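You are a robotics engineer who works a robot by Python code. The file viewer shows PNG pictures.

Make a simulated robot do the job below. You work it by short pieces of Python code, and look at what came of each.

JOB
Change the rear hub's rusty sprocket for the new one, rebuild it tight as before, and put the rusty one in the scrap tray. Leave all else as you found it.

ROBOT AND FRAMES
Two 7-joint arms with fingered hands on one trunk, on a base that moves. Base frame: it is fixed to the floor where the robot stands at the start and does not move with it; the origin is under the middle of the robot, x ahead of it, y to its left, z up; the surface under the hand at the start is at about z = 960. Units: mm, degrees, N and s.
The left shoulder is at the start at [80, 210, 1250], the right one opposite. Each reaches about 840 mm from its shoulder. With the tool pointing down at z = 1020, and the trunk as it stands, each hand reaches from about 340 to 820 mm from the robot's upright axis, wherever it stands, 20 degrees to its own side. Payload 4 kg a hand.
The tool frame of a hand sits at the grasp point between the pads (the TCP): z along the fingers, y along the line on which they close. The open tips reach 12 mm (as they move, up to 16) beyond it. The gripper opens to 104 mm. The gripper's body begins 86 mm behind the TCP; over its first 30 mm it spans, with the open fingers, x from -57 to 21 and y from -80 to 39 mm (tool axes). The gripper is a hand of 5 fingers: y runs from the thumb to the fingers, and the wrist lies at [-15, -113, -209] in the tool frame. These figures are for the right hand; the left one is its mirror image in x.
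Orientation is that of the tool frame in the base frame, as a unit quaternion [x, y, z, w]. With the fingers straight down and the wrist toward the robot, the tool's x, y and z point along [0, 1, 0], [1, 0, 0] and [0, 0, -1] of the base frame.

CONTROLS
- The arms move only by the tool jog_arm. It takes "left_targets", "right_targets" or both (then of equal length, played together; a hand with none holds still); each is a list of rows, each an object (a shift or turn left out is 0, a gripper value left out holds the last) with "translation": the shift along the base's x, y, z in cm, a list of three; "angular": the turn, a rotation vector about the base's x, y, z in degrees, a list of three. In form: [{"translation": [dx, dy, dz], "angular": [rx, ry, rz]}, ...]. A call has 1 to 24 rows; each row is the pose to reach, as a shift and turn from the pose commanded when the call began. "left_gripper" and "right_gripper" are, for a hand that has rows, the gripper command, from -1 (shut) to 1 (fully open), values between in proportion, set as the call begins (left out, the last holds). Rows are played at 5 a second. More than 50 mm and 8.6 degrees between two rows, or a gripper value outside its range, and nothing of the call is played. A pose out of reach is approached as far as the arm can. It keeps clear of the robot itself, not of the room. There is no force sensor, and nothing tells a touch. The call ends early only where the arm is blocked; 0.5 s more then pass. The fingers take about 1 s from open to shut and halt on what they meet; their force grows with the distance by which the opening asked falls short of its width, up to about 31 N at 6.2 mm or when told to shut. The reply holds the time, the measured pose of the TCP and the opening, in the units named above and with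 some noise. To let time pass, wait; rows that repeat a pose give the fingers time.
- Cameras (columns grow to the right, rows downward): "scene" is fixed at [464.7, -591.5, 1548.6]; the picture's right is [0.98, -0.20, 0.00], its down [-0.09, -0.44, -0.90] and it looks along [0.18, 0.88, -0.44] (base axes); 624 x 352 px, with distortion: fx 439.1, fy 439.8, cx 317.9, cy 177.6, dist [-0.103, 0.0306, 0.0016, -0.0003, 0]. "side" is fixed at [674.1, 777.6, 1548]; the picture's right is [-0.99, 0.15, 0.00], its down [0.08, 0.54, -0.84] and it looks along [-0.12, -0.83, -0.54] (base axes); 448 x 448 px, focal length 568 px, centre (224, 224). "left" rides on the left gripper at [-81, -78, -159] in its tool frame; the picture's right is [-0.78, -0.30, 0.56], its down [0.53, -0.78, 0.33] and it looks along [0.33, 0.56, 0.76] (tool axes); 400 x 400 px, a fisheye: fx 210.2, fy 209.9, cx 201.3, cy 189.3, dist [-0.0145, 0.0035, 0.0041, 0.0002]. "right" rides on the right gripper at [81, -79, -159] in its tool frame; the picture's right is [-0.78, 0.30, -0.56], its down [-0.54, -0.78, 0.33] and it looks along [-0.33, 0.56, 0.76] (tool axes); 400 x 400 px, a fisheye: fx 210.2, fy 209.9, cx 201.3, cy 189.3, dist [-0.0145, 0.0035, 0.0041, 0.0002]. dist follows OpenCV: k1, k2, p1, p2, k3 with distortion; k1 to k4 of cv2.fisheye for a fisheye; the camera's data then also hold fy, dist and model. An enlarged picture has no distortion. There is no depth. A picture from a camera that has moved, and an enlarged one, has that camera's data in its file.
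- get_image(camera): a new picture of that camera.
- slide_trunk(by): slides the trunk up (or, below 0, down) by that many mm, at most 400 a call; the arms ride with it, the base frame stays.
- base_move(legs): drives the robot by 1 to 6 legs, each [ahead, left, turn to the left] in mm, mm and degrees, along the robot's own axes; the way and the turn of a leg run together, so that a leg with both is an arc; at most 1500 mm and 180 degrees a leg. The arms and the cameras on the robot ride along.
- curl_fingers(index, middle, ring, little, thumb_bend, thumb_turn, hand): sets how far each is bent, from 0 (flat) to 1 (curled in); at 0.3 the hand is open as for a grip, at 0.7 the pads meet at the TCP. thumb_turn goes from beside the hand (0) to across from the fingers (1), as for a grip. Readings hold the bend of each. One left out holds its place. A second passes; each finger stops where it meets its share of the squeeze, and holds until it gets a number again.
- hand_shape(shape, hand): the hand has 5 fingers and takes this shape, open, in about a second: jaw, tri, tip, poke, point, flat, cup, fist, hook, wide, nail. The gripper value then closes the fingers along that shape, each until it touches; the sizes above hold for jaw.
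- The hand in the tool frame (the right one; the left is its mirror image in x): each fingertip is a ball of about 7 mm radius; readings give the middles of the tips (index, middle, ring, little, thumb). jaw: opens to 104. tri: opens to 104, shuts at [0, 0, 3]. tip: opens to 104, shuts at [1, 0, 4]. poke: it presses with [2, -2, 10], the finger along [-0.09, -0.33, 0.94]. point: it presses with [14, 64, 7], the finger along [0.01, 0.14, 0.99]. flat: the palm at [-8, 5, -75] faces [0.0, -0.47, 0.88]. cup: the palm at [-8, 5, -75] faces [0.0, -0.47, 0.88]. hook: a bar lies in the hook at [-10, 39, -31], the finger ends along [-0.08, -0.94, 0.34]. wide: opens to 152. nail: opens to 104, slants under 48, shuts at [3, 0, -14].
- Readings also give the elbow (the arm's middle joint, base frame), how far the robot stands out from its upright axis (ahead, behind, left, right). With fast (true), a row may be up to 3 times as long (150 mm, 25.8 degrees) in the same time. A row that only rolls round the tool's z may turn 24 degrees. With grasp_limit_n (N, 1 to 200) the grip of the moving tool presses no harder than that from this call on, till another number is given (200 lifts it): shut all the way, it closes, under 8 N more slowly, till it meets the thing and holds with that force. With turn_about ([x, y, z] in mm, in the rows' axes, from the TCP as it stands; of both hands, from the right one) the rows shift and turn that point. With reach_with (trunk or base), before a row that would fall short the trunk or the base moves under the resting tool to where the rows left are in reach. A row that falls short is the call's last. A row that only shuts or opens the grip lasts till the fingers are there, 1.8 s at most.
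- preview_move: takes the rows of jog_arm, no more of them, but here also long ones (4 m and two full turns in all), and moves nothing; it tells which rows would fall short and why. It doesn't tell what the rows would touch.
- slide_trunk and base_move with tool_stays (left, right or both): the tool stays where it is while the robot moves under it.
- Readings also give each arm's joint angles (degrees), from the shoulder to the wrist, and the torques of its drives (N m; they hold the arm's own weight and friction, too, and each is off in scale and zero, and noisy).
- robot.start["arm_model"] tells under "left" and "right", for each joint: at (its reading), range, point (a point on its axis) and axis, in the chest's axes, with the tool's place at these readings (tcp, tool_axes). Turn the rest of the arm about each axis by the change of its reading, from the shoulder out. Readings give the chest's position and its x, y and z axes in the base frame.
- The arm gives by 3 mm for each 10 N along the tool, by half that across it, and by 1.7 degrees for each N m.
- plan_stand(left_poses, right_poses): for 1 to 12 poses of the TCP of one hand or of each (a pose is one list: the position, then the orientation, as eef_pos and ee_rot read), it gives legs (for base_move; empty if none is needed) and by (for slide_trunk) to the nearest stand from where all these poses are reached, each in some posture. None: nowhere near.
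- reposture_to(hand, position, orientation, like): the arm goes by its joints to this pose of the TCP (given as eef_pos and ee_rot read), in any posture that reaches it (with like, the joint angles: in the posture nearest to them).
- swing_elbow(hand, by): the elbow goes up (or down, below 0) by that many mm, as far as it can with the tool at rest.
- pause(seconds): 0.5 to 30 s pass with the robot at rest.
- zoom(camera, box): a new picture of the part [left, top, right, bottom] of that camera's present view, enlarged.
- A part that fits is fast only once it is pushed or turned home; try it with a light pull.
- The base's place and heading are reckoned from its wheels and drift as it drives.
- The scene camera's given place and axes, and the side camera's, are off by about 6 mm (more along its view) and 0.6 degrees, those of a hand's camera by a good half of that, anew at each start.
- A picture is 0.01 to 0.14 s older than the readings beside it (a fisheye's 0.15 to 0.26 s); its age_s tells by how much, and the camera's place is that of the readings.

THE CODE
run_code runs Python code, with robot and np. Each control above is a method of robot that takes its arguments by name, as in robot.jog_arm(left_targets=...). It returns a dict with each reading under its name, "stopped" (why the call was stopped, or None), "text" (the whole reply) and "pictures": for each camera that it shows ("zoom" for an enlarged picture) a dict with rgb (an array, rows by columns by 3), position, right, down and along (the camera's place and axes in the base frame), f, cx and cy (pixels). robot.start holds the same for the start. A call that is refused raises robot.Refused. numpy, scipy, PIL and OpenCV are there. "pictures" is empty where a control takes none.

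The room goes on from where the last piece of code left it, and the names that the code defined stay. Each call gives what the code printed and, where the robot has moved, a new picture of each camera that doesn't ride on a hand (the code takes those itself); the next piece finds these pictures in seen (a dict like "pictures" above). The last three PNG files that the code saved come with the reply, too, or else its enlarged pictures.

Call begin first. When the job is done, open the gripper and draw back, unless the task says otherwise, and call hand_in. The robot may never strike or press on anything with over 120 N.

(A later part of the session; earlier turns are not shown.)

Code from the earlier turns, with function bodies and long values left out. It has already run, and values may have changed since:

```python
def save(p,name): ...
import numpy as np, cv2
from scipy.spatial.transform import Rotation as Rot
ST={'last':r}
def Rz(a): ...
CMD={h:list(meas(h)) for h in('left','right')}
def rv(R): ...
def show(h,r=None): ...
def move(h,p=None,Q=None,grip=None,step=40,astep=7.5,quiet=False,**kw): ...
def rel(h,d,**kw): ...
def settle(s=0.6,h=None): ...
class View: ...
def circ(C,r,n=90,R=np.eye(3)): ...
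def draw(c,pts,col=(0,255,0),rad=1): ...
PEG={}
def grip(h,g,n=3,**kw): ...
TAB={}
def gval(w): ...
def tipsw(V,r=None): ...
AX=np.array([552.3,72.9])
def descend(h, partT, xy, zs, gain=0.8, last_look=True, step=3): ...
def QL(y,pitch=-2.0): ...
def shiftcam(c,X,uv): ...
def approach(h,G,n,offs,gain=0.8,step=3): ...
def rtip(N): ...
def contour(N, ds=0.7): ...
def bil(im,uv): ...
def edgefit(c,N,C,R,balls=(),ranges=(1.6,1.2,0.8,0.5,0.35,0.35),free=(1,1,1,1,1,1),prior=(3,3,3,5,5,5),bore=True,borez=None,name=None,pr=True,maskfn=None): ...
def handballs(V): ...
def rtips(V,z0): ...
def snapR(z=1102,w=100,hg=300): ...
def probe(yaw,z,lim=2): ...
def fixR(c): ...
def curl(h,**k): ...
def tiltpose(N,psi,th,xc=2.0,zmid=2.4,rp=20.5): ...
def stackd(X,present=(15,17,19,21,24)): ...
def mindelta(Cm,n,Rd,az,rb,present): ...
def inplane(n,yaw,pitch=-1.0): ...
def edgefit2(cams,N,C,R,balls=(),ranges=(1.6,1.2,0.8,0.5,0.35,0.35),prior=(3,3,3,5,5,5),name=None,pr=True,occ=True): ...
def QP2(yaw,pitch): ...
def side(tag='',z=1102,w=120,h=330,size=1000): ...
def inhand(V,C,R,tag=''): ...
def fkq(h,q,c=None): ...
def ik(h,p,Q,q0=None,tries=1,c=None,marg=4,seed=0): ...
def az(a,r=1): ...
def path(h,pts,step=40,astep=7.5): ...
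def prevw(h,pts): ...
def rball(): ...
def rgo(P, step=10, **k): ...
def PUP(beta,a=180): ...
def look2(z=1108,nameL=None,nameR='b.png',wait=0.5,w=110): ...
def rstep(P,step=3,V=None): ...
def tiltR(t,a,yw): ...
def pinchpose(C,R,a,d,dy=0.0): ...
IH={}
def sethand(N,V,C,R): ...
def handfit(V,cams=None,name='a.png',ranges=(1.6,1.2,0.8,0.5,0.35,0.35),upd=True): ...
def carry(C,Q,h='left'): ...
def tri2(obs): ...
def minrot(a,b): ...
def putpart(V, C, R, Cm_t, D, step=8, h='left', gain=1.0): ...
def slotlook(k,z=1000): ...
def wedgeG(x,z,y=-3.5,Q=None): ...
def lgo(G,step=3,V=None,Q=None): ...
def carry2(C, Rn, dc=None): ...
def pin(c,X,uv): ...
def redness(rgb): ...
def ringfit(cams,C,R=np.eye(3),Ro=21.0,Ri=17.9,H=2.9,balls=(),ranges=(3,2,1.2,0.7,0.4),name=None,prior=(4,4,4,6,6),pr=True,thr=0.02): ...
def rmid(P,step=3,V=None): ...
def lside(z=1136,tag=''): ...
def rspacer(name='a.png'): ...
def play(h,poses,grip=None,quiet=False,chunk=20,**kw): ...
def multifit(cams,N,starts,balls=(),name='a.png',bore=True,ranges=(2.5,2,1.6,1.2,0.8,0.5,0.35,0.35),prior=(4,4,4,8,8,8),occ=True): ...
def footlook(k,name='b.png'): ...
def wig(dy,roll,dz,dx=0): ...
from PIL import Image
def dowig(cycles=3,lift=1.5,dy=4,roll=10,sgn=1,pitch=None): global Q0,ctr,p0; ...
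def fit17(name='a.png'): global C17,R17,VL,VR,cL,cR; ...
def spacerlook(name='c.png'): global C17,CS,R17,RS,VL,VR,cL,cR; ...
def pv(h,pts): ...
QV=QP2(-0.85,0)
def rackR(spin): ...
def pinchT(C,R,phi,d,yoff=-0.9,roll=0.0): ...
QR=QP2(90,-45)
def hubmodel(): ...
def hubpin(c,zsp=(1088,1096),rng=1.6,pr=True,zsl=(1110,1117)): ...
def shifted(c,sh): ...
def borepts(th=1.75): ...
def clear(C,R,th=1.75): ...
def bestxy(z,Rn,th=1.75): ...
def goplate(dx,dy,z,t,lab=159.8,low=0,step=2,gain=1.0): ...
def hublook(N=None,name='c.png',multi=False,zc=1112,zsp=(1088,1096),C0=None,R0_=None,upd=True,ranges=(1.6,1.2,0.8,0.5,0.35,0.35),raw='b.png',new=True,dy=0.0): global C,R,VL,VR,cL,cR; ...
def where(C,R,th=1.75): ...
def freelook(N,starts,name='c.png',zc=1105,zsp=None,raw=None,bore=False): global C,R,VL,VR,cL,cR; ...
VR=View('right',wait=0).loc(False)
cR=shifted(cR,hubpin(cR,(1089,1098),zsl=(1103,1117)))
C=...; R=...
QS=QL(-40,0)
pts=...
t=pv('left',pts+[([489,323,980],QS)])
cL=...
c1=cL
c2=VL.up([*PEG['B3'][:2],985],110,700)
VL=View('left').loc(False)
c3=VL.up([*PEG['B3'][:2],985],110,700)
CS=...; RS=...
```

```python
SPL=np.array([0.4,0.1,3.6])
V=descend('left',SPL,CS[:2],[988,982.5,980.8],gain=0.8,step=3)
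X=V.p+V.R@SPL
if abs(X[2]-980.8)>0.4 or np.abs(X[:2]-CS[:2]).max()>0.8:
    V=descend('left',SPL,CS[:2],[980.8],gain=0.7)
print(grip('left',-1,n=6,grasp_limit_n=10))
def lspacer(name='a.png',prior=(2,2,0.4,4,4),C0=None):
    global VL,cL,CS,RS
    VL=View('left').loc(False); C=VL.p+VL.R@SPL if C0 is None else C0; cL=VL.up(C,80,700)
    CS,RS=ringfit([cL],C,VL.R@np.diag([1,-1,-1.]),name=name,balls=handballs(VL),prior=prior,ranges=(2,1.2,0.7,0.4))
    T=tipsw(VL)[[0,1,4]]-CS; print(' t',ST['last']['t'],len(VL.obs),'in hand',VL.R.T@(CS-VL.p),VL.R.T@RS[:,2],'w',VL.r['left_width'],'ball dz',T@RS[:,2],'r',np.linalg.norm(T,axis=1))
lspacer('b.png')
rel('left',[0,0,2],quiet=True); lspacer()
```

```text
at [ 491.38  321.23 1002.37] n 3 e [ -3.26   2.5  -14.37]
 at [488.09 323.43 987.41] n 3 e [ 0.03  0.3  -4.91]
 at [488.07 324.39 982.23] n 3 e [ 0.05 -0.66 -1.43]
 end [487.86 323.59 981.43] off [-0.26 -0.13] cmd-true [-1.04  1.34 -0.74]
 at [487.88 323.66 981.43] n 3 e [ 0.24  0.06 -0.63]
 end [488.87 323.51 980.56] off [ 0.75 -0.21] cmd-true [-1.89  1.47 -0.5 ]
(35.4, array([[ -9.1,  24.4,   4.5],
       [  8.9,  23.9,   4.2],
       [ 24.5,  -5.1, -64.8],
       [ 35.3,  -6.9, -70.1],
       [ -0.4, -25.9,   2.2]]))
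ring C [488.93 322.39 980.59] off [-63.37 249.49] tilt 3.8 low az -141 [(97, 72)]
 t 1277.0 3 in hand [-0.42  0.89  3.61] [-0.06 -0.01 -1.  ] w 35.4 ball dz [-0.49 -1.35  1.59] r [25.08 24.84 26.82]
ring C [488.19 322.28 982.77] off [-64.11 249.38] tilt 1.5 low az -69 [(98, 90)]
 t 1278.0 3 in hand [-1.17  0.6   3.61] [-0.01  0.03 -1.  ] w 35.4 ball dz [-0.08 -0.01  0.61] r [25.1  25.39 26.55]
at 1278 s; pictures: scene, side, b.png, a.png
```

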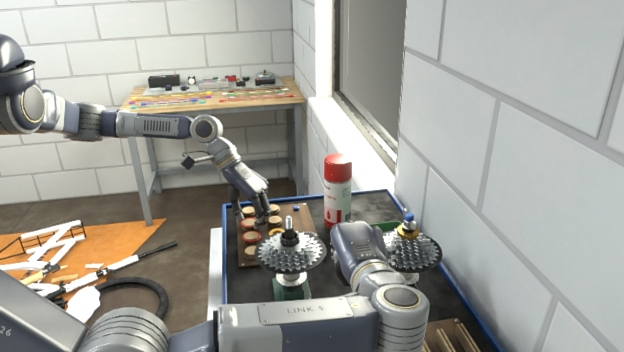

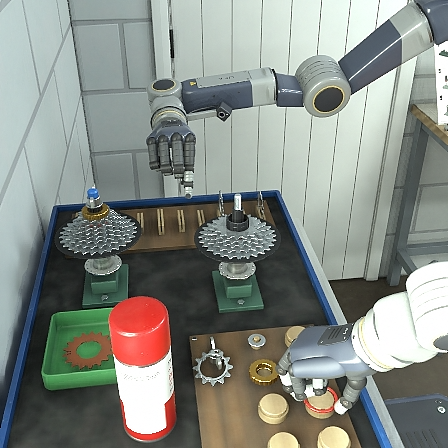

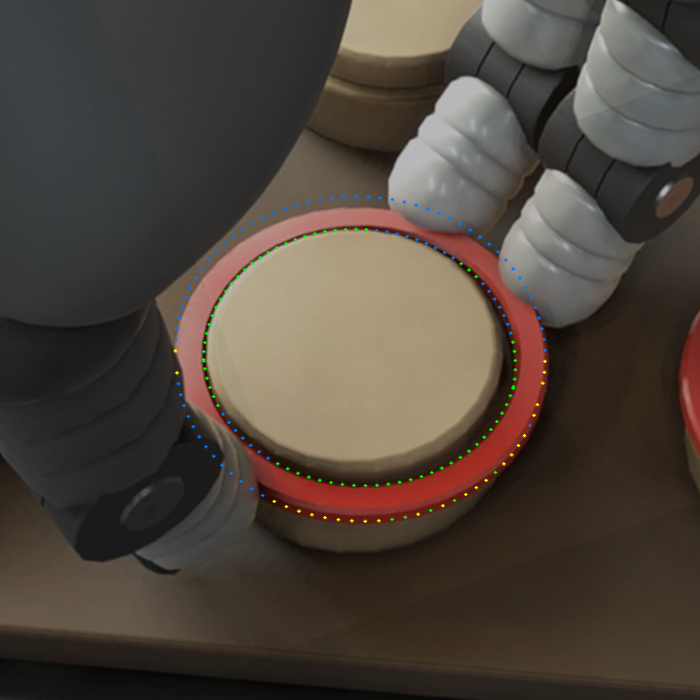

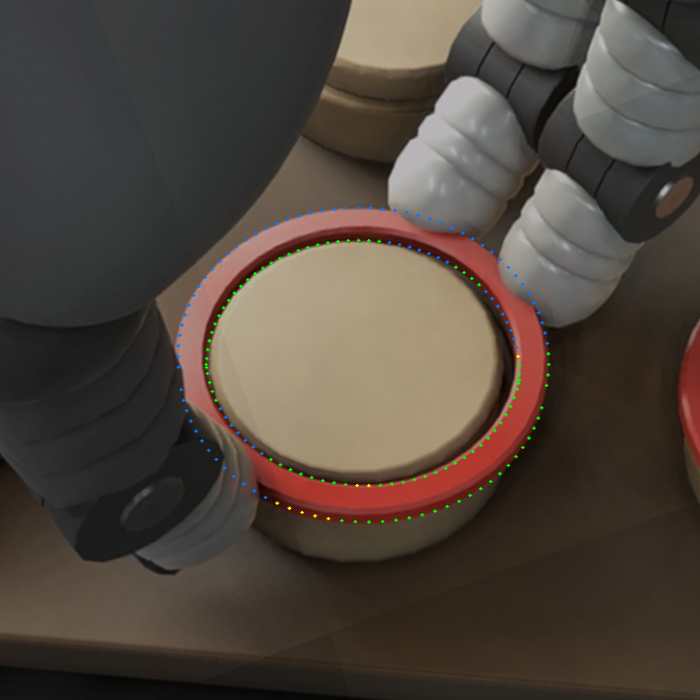

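```python
SPL=np.array([-1.0,0.6,3.6]); lspacer(None); a0=cL['rgb'].copy()
settle(15); lspacer(None); a1=cL['rgb']
Image.fromarray(np.hstack([a0,a1])).save('a.png')
```

```text
ring C [488.19 322.2  982.69] off [-64.11 249.3 ] tilt 1.8 low az -81 [(99, 90)]
 t 1278.5 3 in hand [-1.14  0.63  3.6 ] [-0.02  0.03 -1.  ] w 35.4 ball dz [-0.01 -0.08  0.56] r [25.09 25.35 26.57]
ring C [488.28 322.39 982.67] off [-64.02 249.49] tilt 1.3 low az -57 [(107, 97)]
 t 1294.0 3 in hand [-0.93  0.58  3.61] [-0.01  0.03 -1.  ] w 37.0 ball dz [-0.18  0.01 -0.46] r [25.2  25.31 27.59]
at 1294 s; pictures: scene, side, a.png
```

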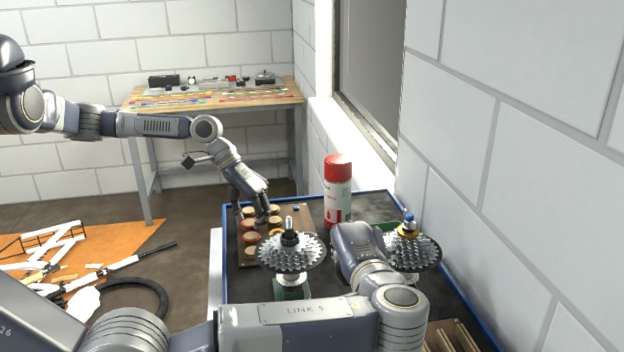

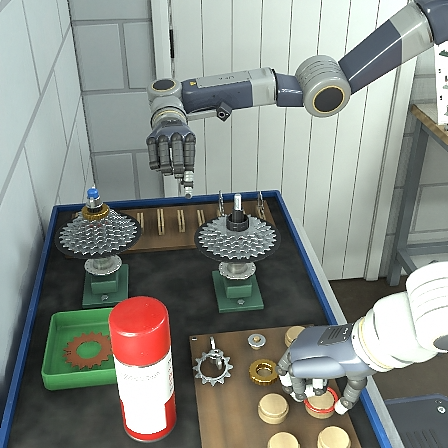

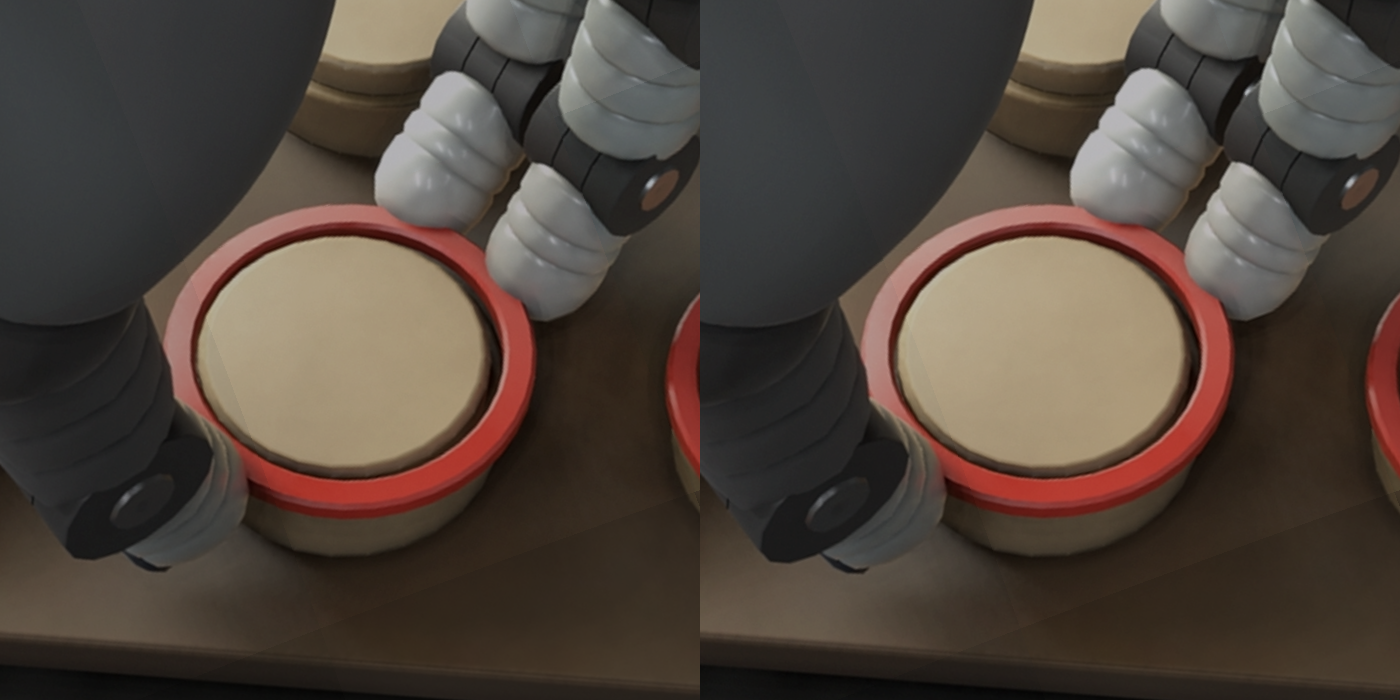

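```python
rel('left',[-0.3,0.8,8],step=2,quiet=True)
lspacer('b.png')
ih=VL.R.T@(CS-VL.p)
if np.linalg.norm(ih-SPL)<1.5:
    Q0_=QL(0,0)
    play('left',path('left',[([489,315,1030],QS),([495,240,1150],QL(-15,0)),([AX[0]-3,AX[1]+15,1165],Q0_),([AX[0],AX[1]+2,1160],Q0_)],step=25),quiet=True)
    lspacer('c.png')
    e=np.array([*AX,1125])-CS; print(e)
    if np.abs(e[:2]).max()<8:
        rel('left',[e[0],e[1],-8],step=8,quiet=True); rel('left',[0,0,e[2]+8],step=8,quiet=True); lspacer()
```

```text
ring C [487.88 322.46 991.09] off [-64.42 249.56] tilt 1.3 low az 6 [(105, 98)]
 t 1295.8 3 in hand [-0.87  0.31  3.63] [ 0.02  0.02 -1.  ] w 36.7 ball dz [-0.47  0.12 -0.27] r [25.47 25.54 27.31]
ring C [ 554.92   71.71 1156.38] off [ 2.62 -1.19] tilt 1.1 low az -81 [(111, 96)]
 t 1300.1 4 in hand [0.05 1.05 5.33] [-0.02  0.   -1.  ] w 36.7 ball dz [1.13 1.04 1.92] r [25.1  24.53 28.13]
[ -2.62   1.19 -31.38]
ring C [ 551.64   73.24 1125.76] off [-0.66  0.34] tilt 0.7 low az -72 [(121, 102)]
 t 1302.4 3 in hand [-0.28  0.09  3.69] [-0.01  0.   -1.  ] w 36.4 ball dz [-0.56 -0.52  0.15] r [25.87 25.52 27.41]
at 1302 s; pictures: scene, side, b.png, c.png, a.png
```

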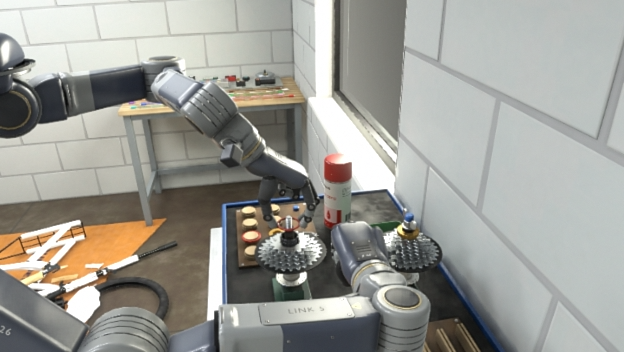

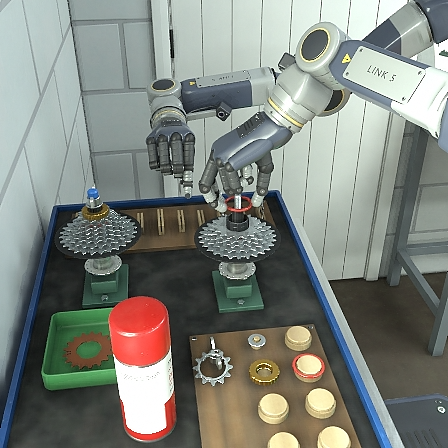

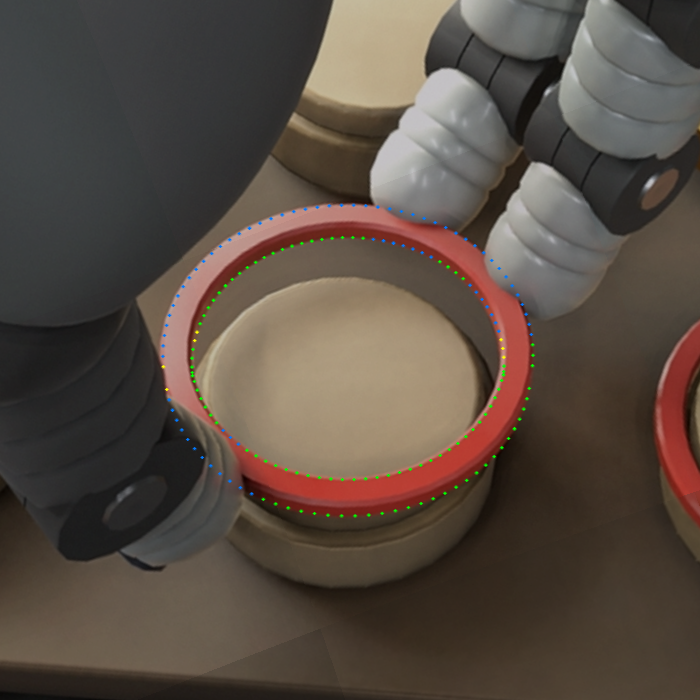

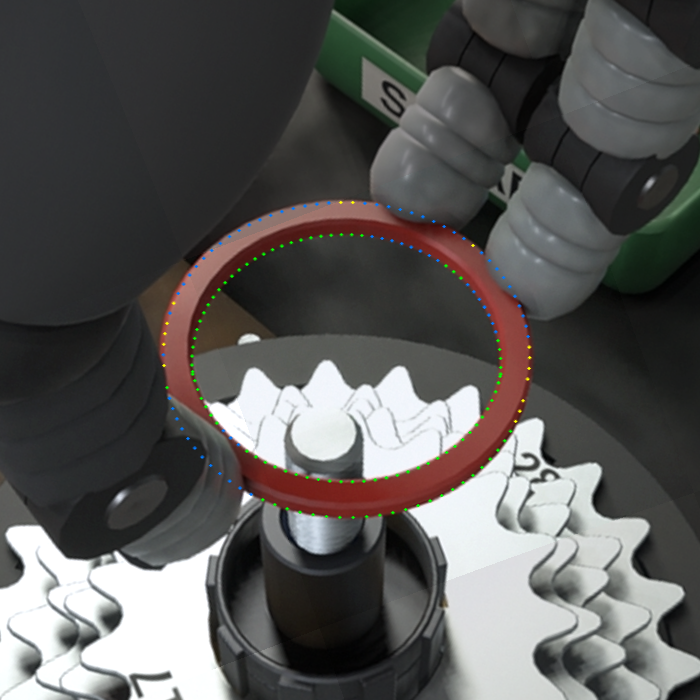

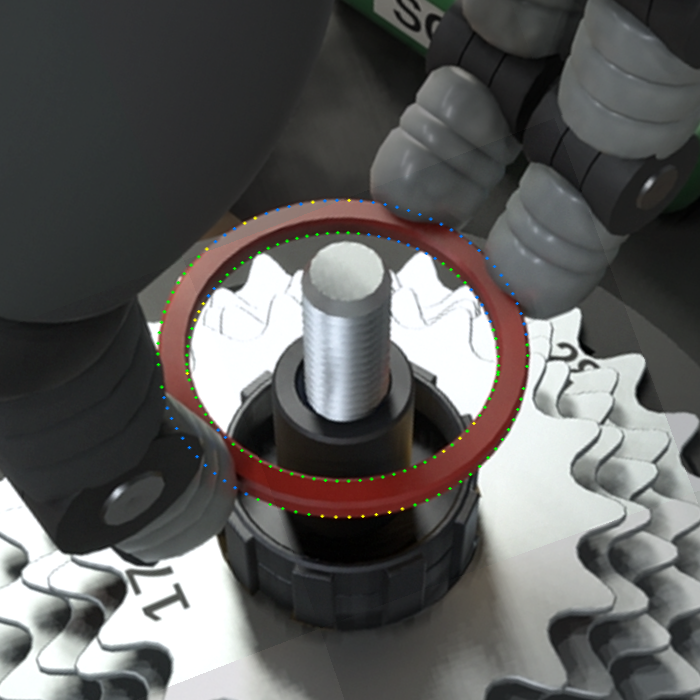

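```python
SPL=np.array([-0.5,0.2,3.65])
e=np.array([*AX,1105.5])-CS; rel('left',e,step=5,quiet=True)
VL=View('left').loc(False); VR=View('right',wait=0).loc(False); print(len(VL.obs),len(VR.obs), VL.p+VL.R@SPL)
cL=VL.up([*AX,1110],75,800); cR=VR.up([*AX,1112],75,800)
def hubmodel():
    P=[circ([*AX,1140.1],3.72,24),circ([*AX,1117.8],8.0,36),circ([*AX,1101],14.6,60)]
    for k in range(9):
        for s in (-1,1):
            a=-90.2+40*k+20+s*8.8; P.append(np.array([[*(AX+17.05*az(a)[:2]),z] for z in np.linspace(1088,1100.5,6)]))
    return np.vstack(P)
for c,nm in((cL,'a.png'),(cR,'b.png')):
    d=dict(c); d['rgb']=c['rgb'].copy(); draw(d,hubmodel(),(0,255,0)); save(d,nm)
```

```text
3 1 [ 551.85   72.06 1106.07]
at 1304 s; pictures: scene, side, a.png, b.png
```

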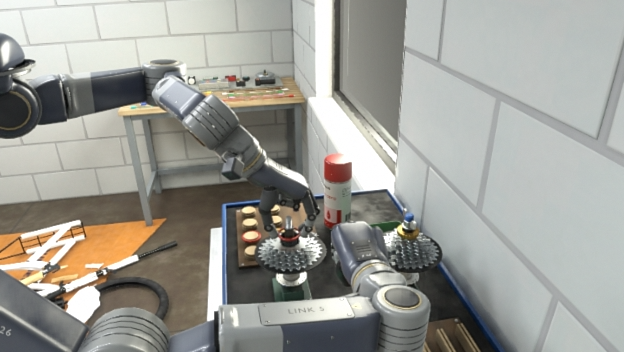

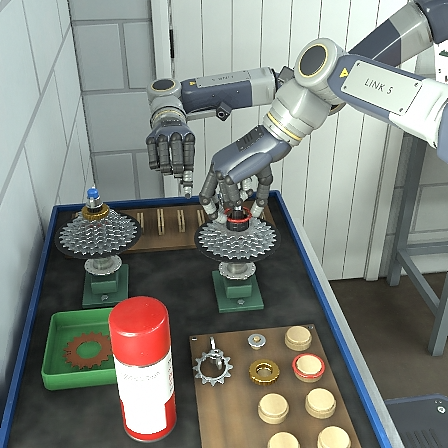

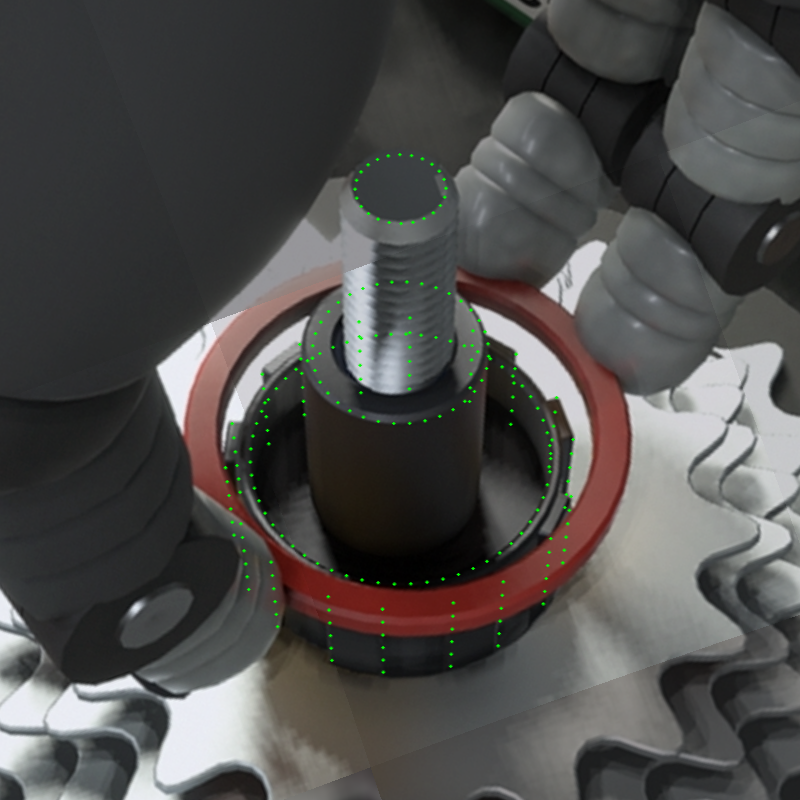

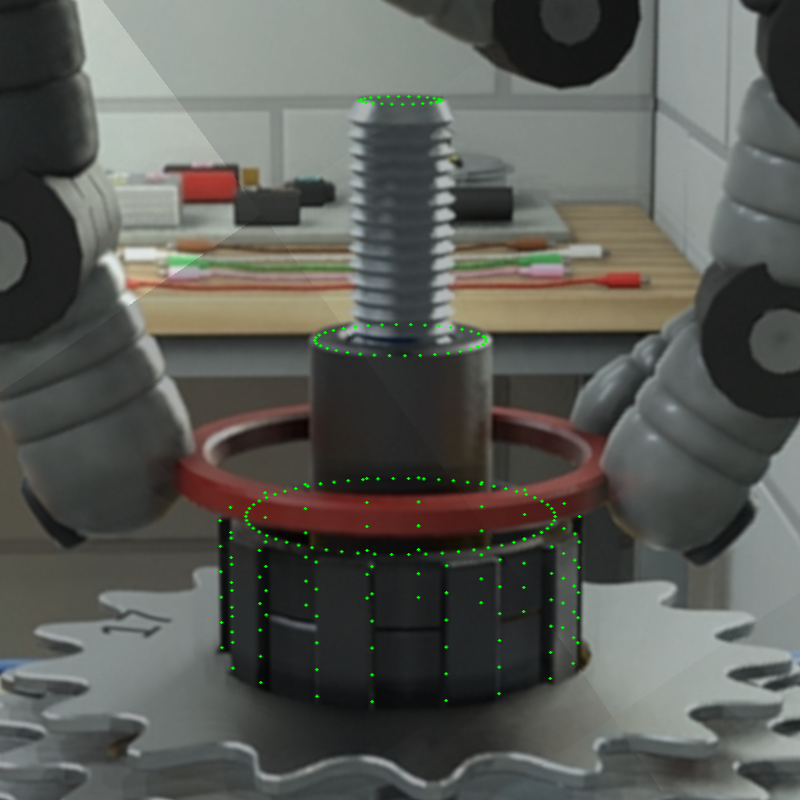

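```python
def ring2(name='a.png',z=1108):
    global VL,VR,cL,cR,CS,RS
    VL=View('left').loc(False); VR=View('right',wait=0).loc(False); C=VL.p+VL.R@SPL
    cL=VL.up([*AX,z],75,700); cR=VR.up([*AX,z],75,700,hgt=450)
    CS,RS=ringfit([cL,cR],C,np.eye(3),name=name,balls=handballs(VL)+[(np.array([*AX,zz]),9.5) for zz in (1103,1110,1117)],ranges=(2,1.2,0.7,0.4)); print('  in hand',VL.R.T@(CS-VL.p))
ring2(None)
e=np.array([*AX,1103.3])-CS; rel('left',e,step=2,quiet=True); ring2()
```

```text
ring C [ 551.8    71.49 1106.58] off [-0.5  -1.41] tilt 0.8 low az -62 [(94, 66), (83, 64)]
  in hand [-0.99  0.13  3.23]
ring C [ 552.9    73.8  1103.14] off [0.6 0.9] tilt 0.7 low az 8 [(92, 69), (78, 62)]
  in hand [-0.34  0.34  3.18]
at 1306 s; pictures: scene, side, a.png
```

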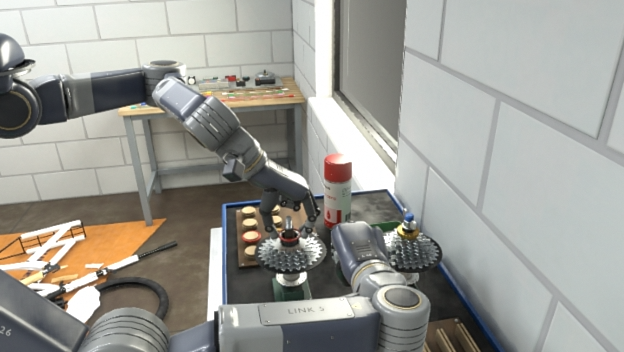

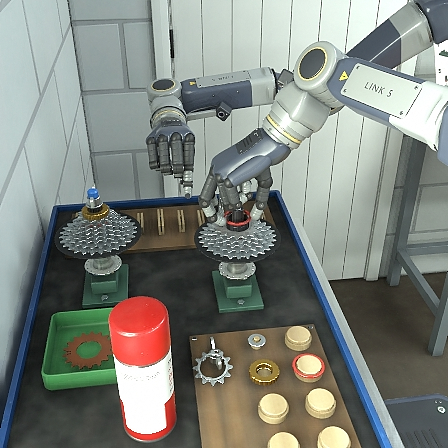

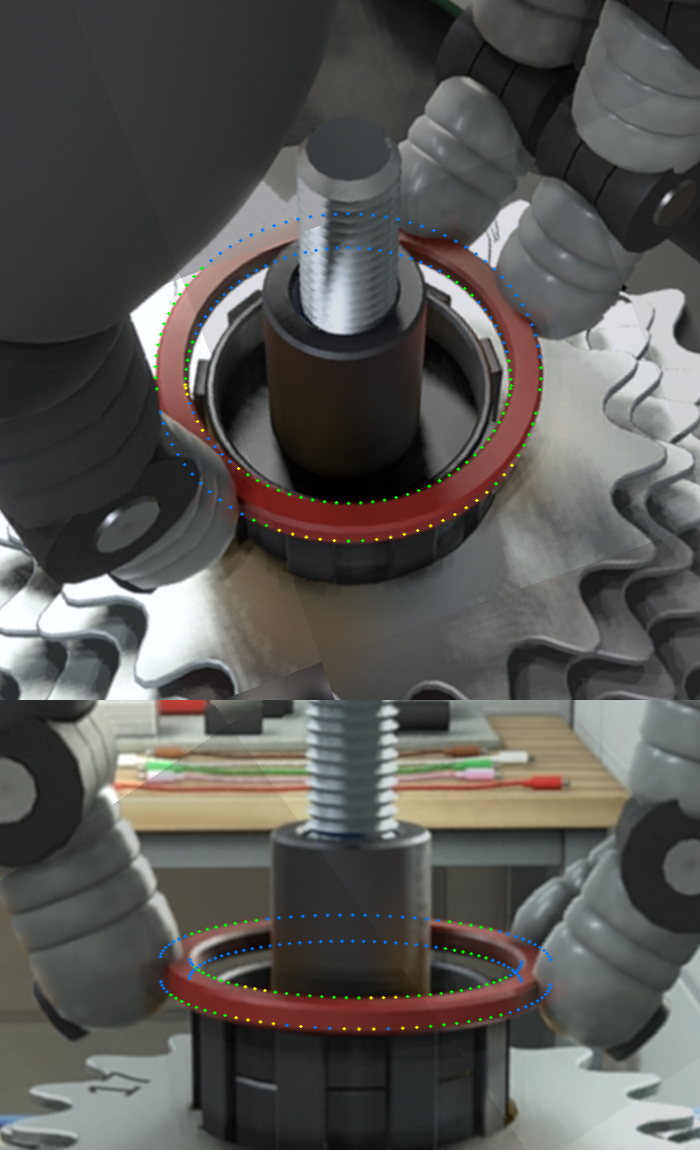

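```python
SPL=np.array([-0.5,0.25,3.2])
for k in range(4):
    e=AX-CS[:2]
    if np.linalg.norm(e)<0.5: break
    rel('left',[e[0]*0.6,e[1]*0.6,0],quiet=True); ring2(None)
if np.linalg.norm(AX-CS[:2])<0.6:
    rel('left',[0,0,-2.5],step=1.3,quiet=True); ring2()
```

```text
ring C [ 552.74   73.59 1103.34] off [0.44 0.69] tilt 0.9 low az 7 [(89, 67), (79, 50)]
  in hand [-0.5   0.21  3.02]
ring C [ 553.04   72.3  1102.42] off [ 0.74 -0.6 ] tilt 0.8 low az 59 [(93, 66), (79, 62)]
  in hand [-1.05  0.33  3.15]
ring C [ 552.28   72.98 1102.71] off [-0.02  0.08] tilt 0.7 low az 67 [(91, 66), (73, 59)]
  in hand [-1.04  0.27  3.21]
ring C [ 552.26   73.36 1100.12] off [-0.04  0.46] tilt 0.6 low az -13 [(95, 62), (73, 62)]
  in hand [-0.76  0.44  3.08]
at 1310 s; pictures: scene, side, a.png
```

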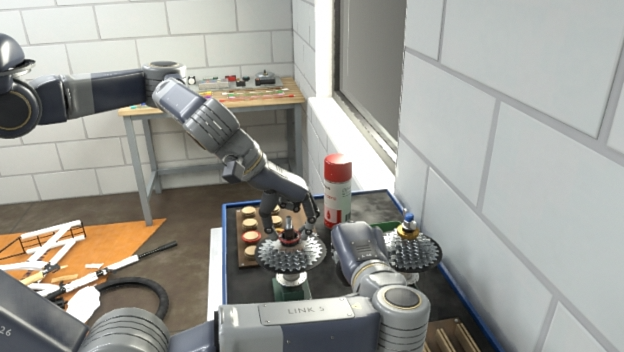

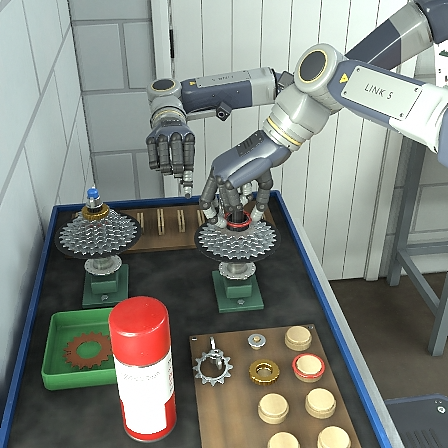

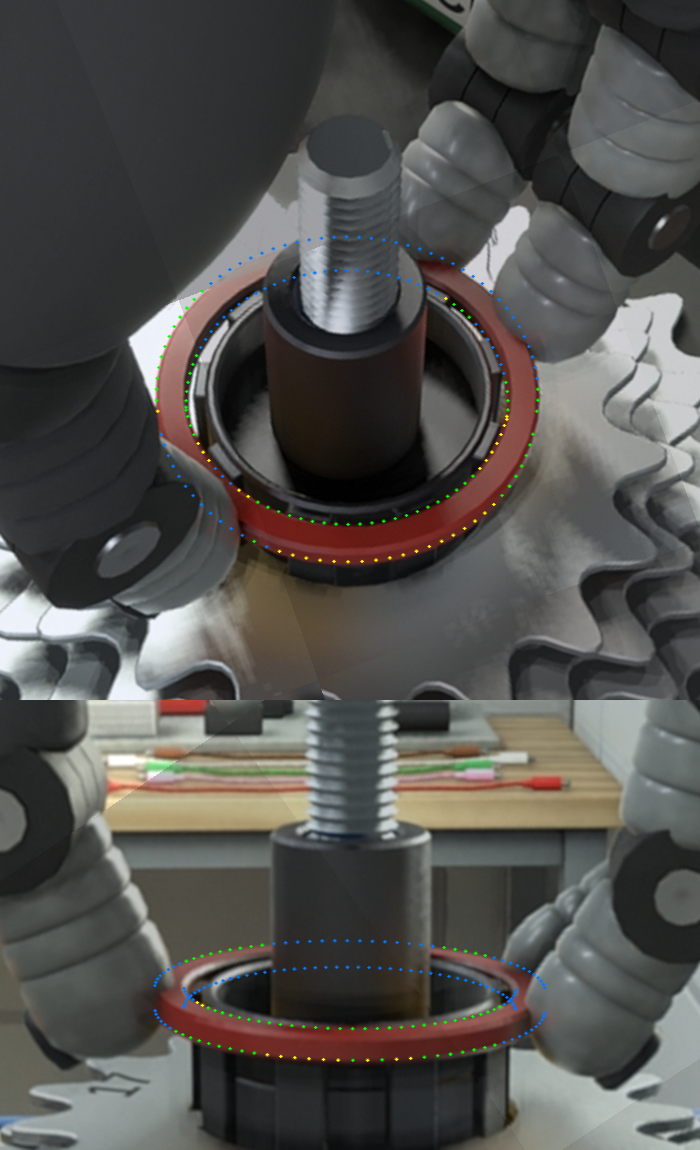

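```python
rel('left',[0,-0.2,-2.3],step=1.2,quiet=True)
print(grip('left',gval(50),n=5)[0])
rel('left',[0,0,15],step=5,quiet=True)
VL=View('left').loc(False); VR=View('right',wait=0).loc(False)
cL=VL.up([*AX,1098],85,700); cR=VR.up([*AX,1098],85,700,hgt=450)
CS,RS=ringfit([cL,cR],np.array([*AX,1088.7]),np.eye(3),name='a.png',balls=handballs(VL)+[(np.array([*AX,zz]),17.5) for zz in (1095,1100)],ranges=(2,1.2,0.7,0.4))
```

```text
48.6
ring C [ 552.58   73.47 1088.78] off [0.28 0.57] tilt 0.1 low az -4 [(97, 85), (34, 32)]
at 1314 s; pictures: scene, side, a.png
```

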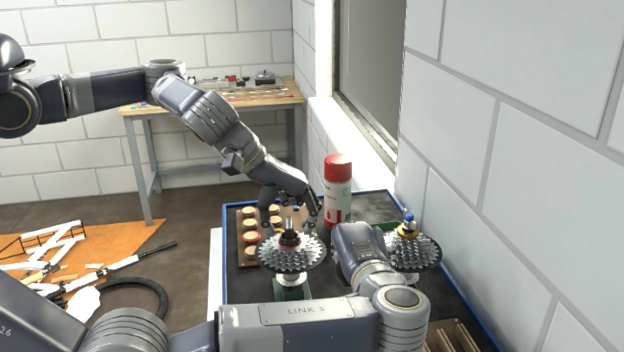

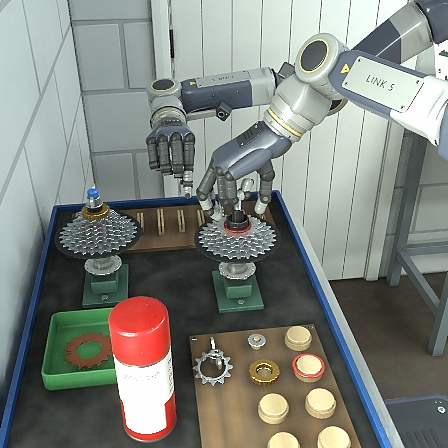

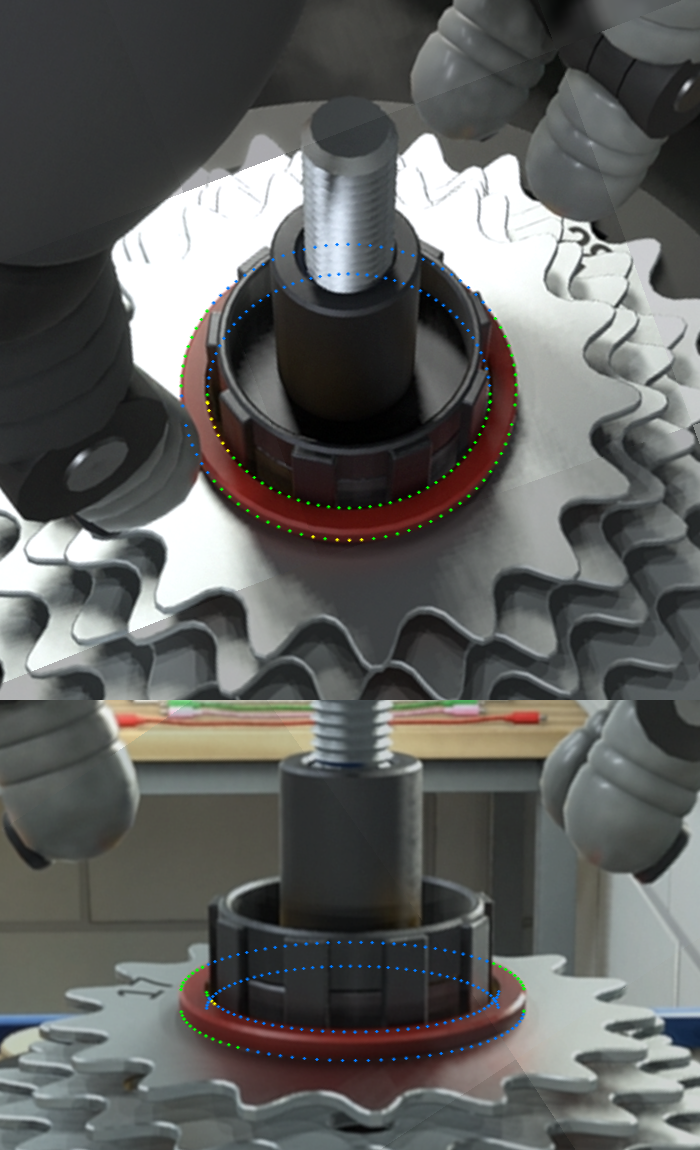

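```python
rel('left',[0,0,65],step=15,quiet=True)
RPARK=([570,-330,1100],QP2(65,-25))
ptsR=[([622,-30,1170],QR),([590,-200,1190],QP2(80,-35)),([570,-330,1170],QP2(65,-25)),RPARK]
t=pv('right',ptsR); print(t)
if 'every row' in t:
    play('right',path('right',ptsR,step=35),quiet=True)
    play('left',path('left',[([550,-60,1170],QV),([550,-127,1075],QV)],step=30),grip=gval(22),quiet=True); show('left')
    VL=View('left').loc(False); VR=View('right',wait=0).loc(False); print(len(VL.obs),len(VR.obs),VL.p,VR.p)
    cL=VL.up([549,-127,1003],100,700); cR=VR.up([549,-127,1003],100,700)
    starts=[(np.array([549.,-126.5+dy,999.5+dz]),rackR(173.7+s)) for dy in(-1.2,1.2) for dz in(-1,1) for s in (-4,0,4)]
    CN,RN=multifit([cL,cR],15,starts,balls=handballs(VL))
    print(RN.round(3), rv(rackR(173.7).T@RN))
```

```text
every row is in reach
left t 1323.1 pos [ 551.3 -131.7 1074.1] err [ 1.3 -4.7 -0.9] roterr [-0.   -0.16  0.04] w 22.5 J [-9.3, 83.8, -93.2, 65.7, 48.5, -76.2, 81.1] stop None
5 2 [ 551.62 -131.37 1075.19] [ 568.49 -328.15 1101.4 ]
scores [588, 588, 587, 587, 587, 587, 587, 586, 584, 583, 582, 581]
fit2 N 15 C [ 548.5  -126.14 1000.42] off [  -3.8  -199.04] tilt 89.8 low az 179 yaw 123.3 [(302, 232), (411, 343)]
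[[ 0.   -0.01 -1.  ]
 [ 0.11 -0.99  0.01]
 [-0.99 -0.11 -0.  ]] [-0.01  0.16 -0.27]
at 1324 s; pictures: scene, side, a.png
```

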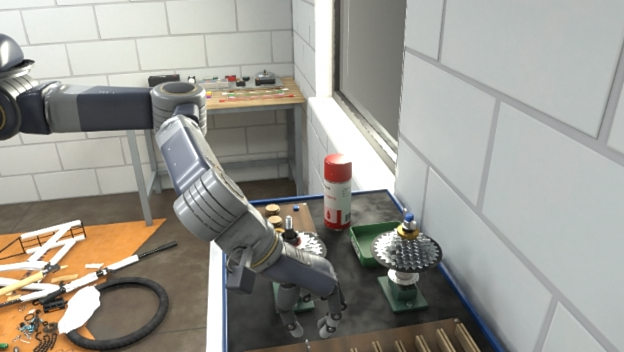

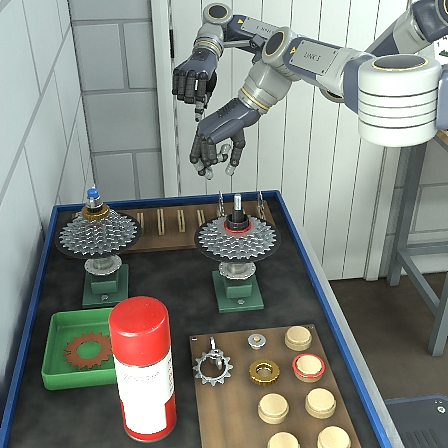

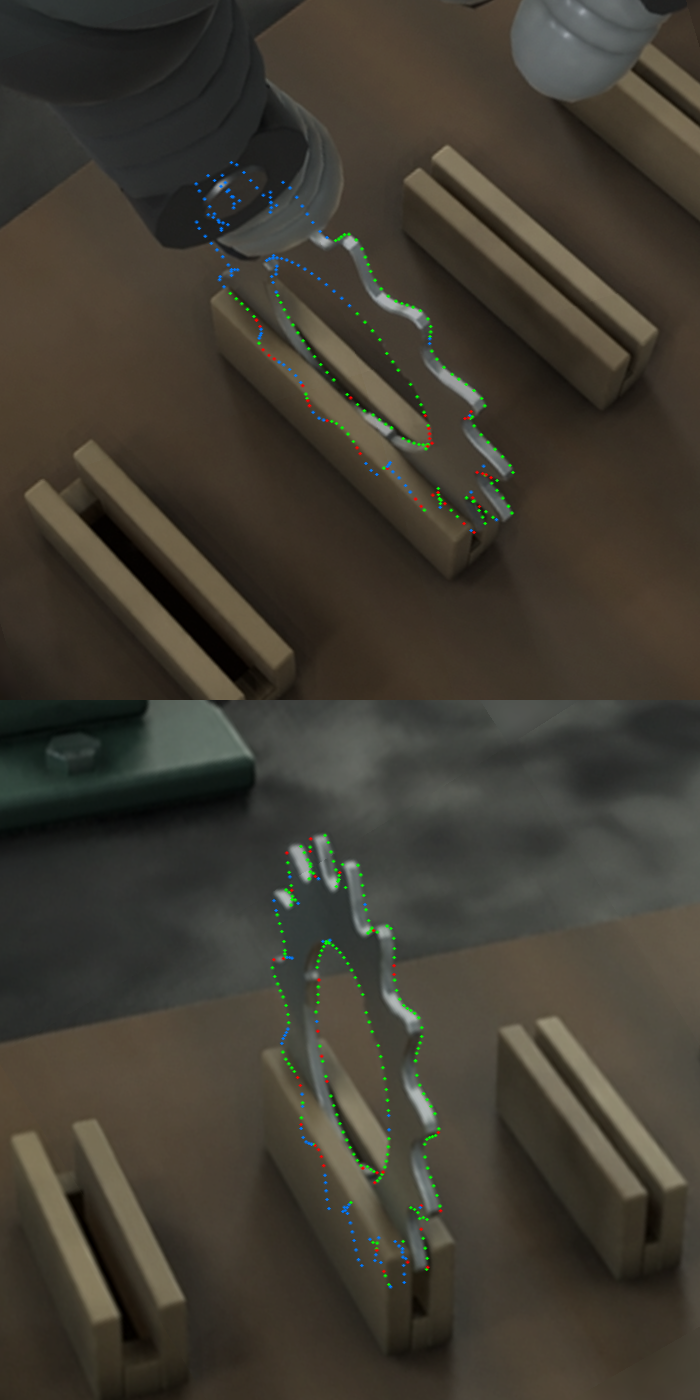

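```python
def rackpick(N,CN,RN,phi,d):
    global VL,VR,cL,cR,C,R
    G,Qg,e_=pinchT(CN,RN,phi,d,yoff=-0.3,roll=-0.5)
    t=pv('left',[(G+e_*25,Qg),(G,Qg),(G+[0,0,60],Qg)]); print(G,t)
    assert 'every row' in t
    dcl=CMD['left'][0]-VL.p
    move('left',G+e_*25+dcl,Qg,step=10,astep=5,quiet=True)
    approach('left',G,e_,[8,1.5,0])
    print(grip('left',gval(8),n=4)[0])
    for k in range(3):
        VL=View('left').loc(False); e=G-VL.p; print('e',e)
        if abs(e[0])<0.45 and np.abs(e).max()<0.9: break
        rel('left',e*0.6,quiet=True)
    VR=View('right',wait=0).loc(False)
    cL=VL.up(CN+[0,0,8],100,600); cR=VR.up(CN+[0,0,8],100,600)
    C,R=edgefit2([cL,cR],N,CN,RN,balls=handballs(VL),name='b.png'); inhand(VL,C,R)
def rackclose(N):
    global VL,VR,cL,cR,C,R
    print(grip('left',-1,n=4,grasp_limit_n=10)[1][[0,1,4]])
    VL=View('left').loc(False); sethand(N,VL,C,R)
    rel('left',[0,0,8],step=2,quiet=True); rel('left',[0,0,30],step=5,quiet=True)
    VL=View('left').loc(False); VR=View('right',wait=0).loc(False); C=VL.p+VL.R@IH['C']; R=VL.R@IH['R']
    cL=VL.up(C,100,700); cR=VR.up(C,100,700)
    ex=VL.R[:,0]; starts=[(C+R@[0,0,dz],Rot.from_rotvec(np.radians(a)*ex).as_matrix()@R) for dz in (-1.5,0,1.5) for a in (-3,0,3)]
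    C,R=multifit([cL,cR],N,starts,balls=handballs(VL)); inhand(VL,C,R); sethand(N,VL,C,R)
rackpick(15,CN,RN,180,26)
```

```text
[ 549.55 -129.5  1029.53] every row is in reach
 at [ 548.98 -130.92 1055.87] n 4 lat [ 0.45 -1.6  -0.18] ax -18.33
 at [ 549.63 -129.44 1036.65] n 4 lat [-0.12 -0.87 -0.1 ] ax -5.57
 at [ 550.57 -129.46 1031.41] n 4 lat [-1.03 -0.26 -0.03] ax -1.86
 end [ 549.41 -130.04 1028.78] off [-0.14 -0.54 -0.75] cmd-true [-2.04  2.81 -0.46]
7.3
e [0.1  0.58 0.74]
fit2 N 15 C [ 548.51 -126.84 1000.86] off [  -3.79 -199.74] tilt 89.9 low az 180 yaw 123.7 [(259, 199), (333, 272)]
 centre in tool [-0.02 -0.27 28.12] n in tool [ 0.   -1.   -0.01] delta [-10.19 -10.53  12.35] r [25.45 25.   24.71]
at 1332 s; pictures: scene, side, b.png
```

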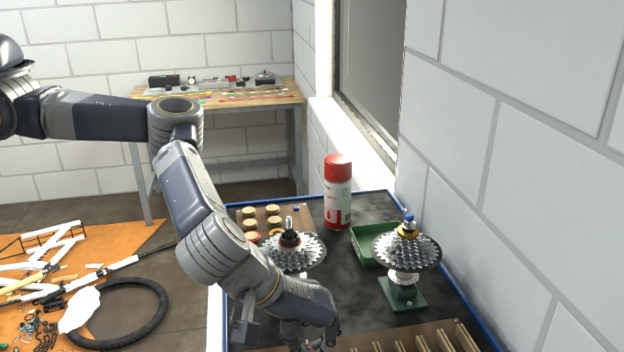

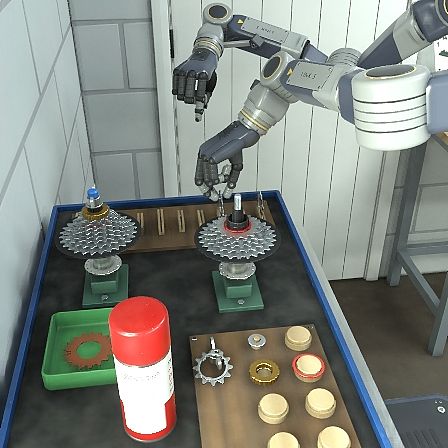

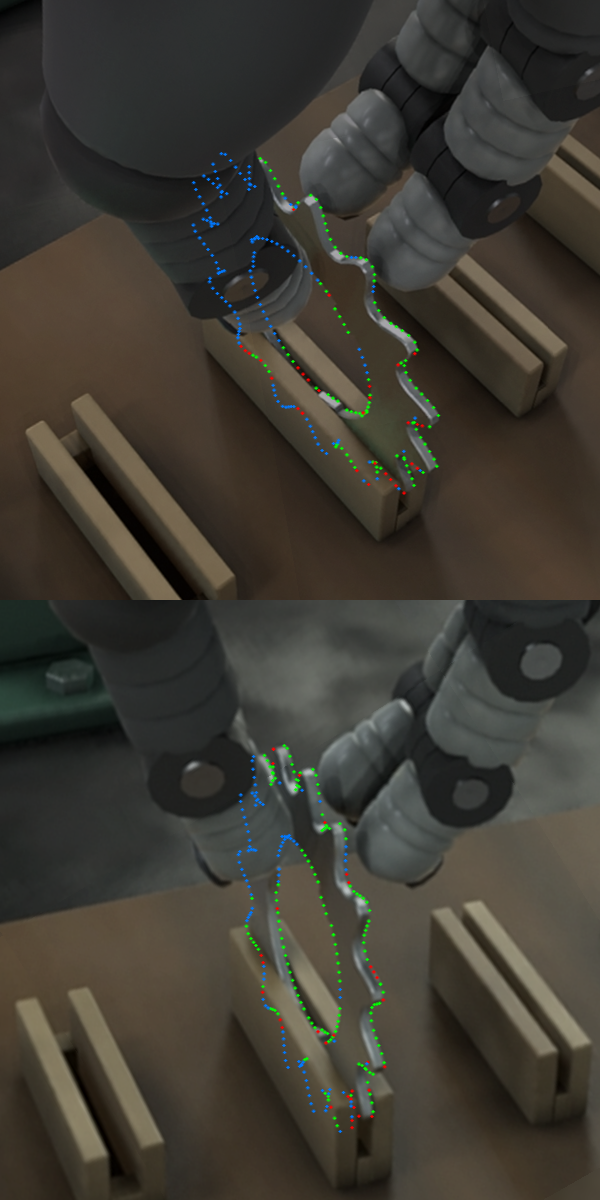

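```python
rel('left',[0,0,1.0],quiet=True)
rackclose(15)
```

```text
[[-8.7  6.6  4.4]
 [ 8.5  5.2  3.2]
 [ 0.1 -6.1  2. ]]
scores [525, 522, 522, 517, 343, 342, 340, 325, 216]
fit2 N 15 C [ 548.27 -126.55 1040.64] off [  -4.03 -199.45] tilt 88.7 low az 179 yaw 125.2 [(264, 236), (323, 287)]
 centre in tool [ 0.09 -0.85 28.41] n in tool [ 0.01 -1.   -0.03] delta [-6.83 -5.25  6.38] r [25.74 26.74 25.05]
at 1337 s; pictures: scene, side, a.png
```

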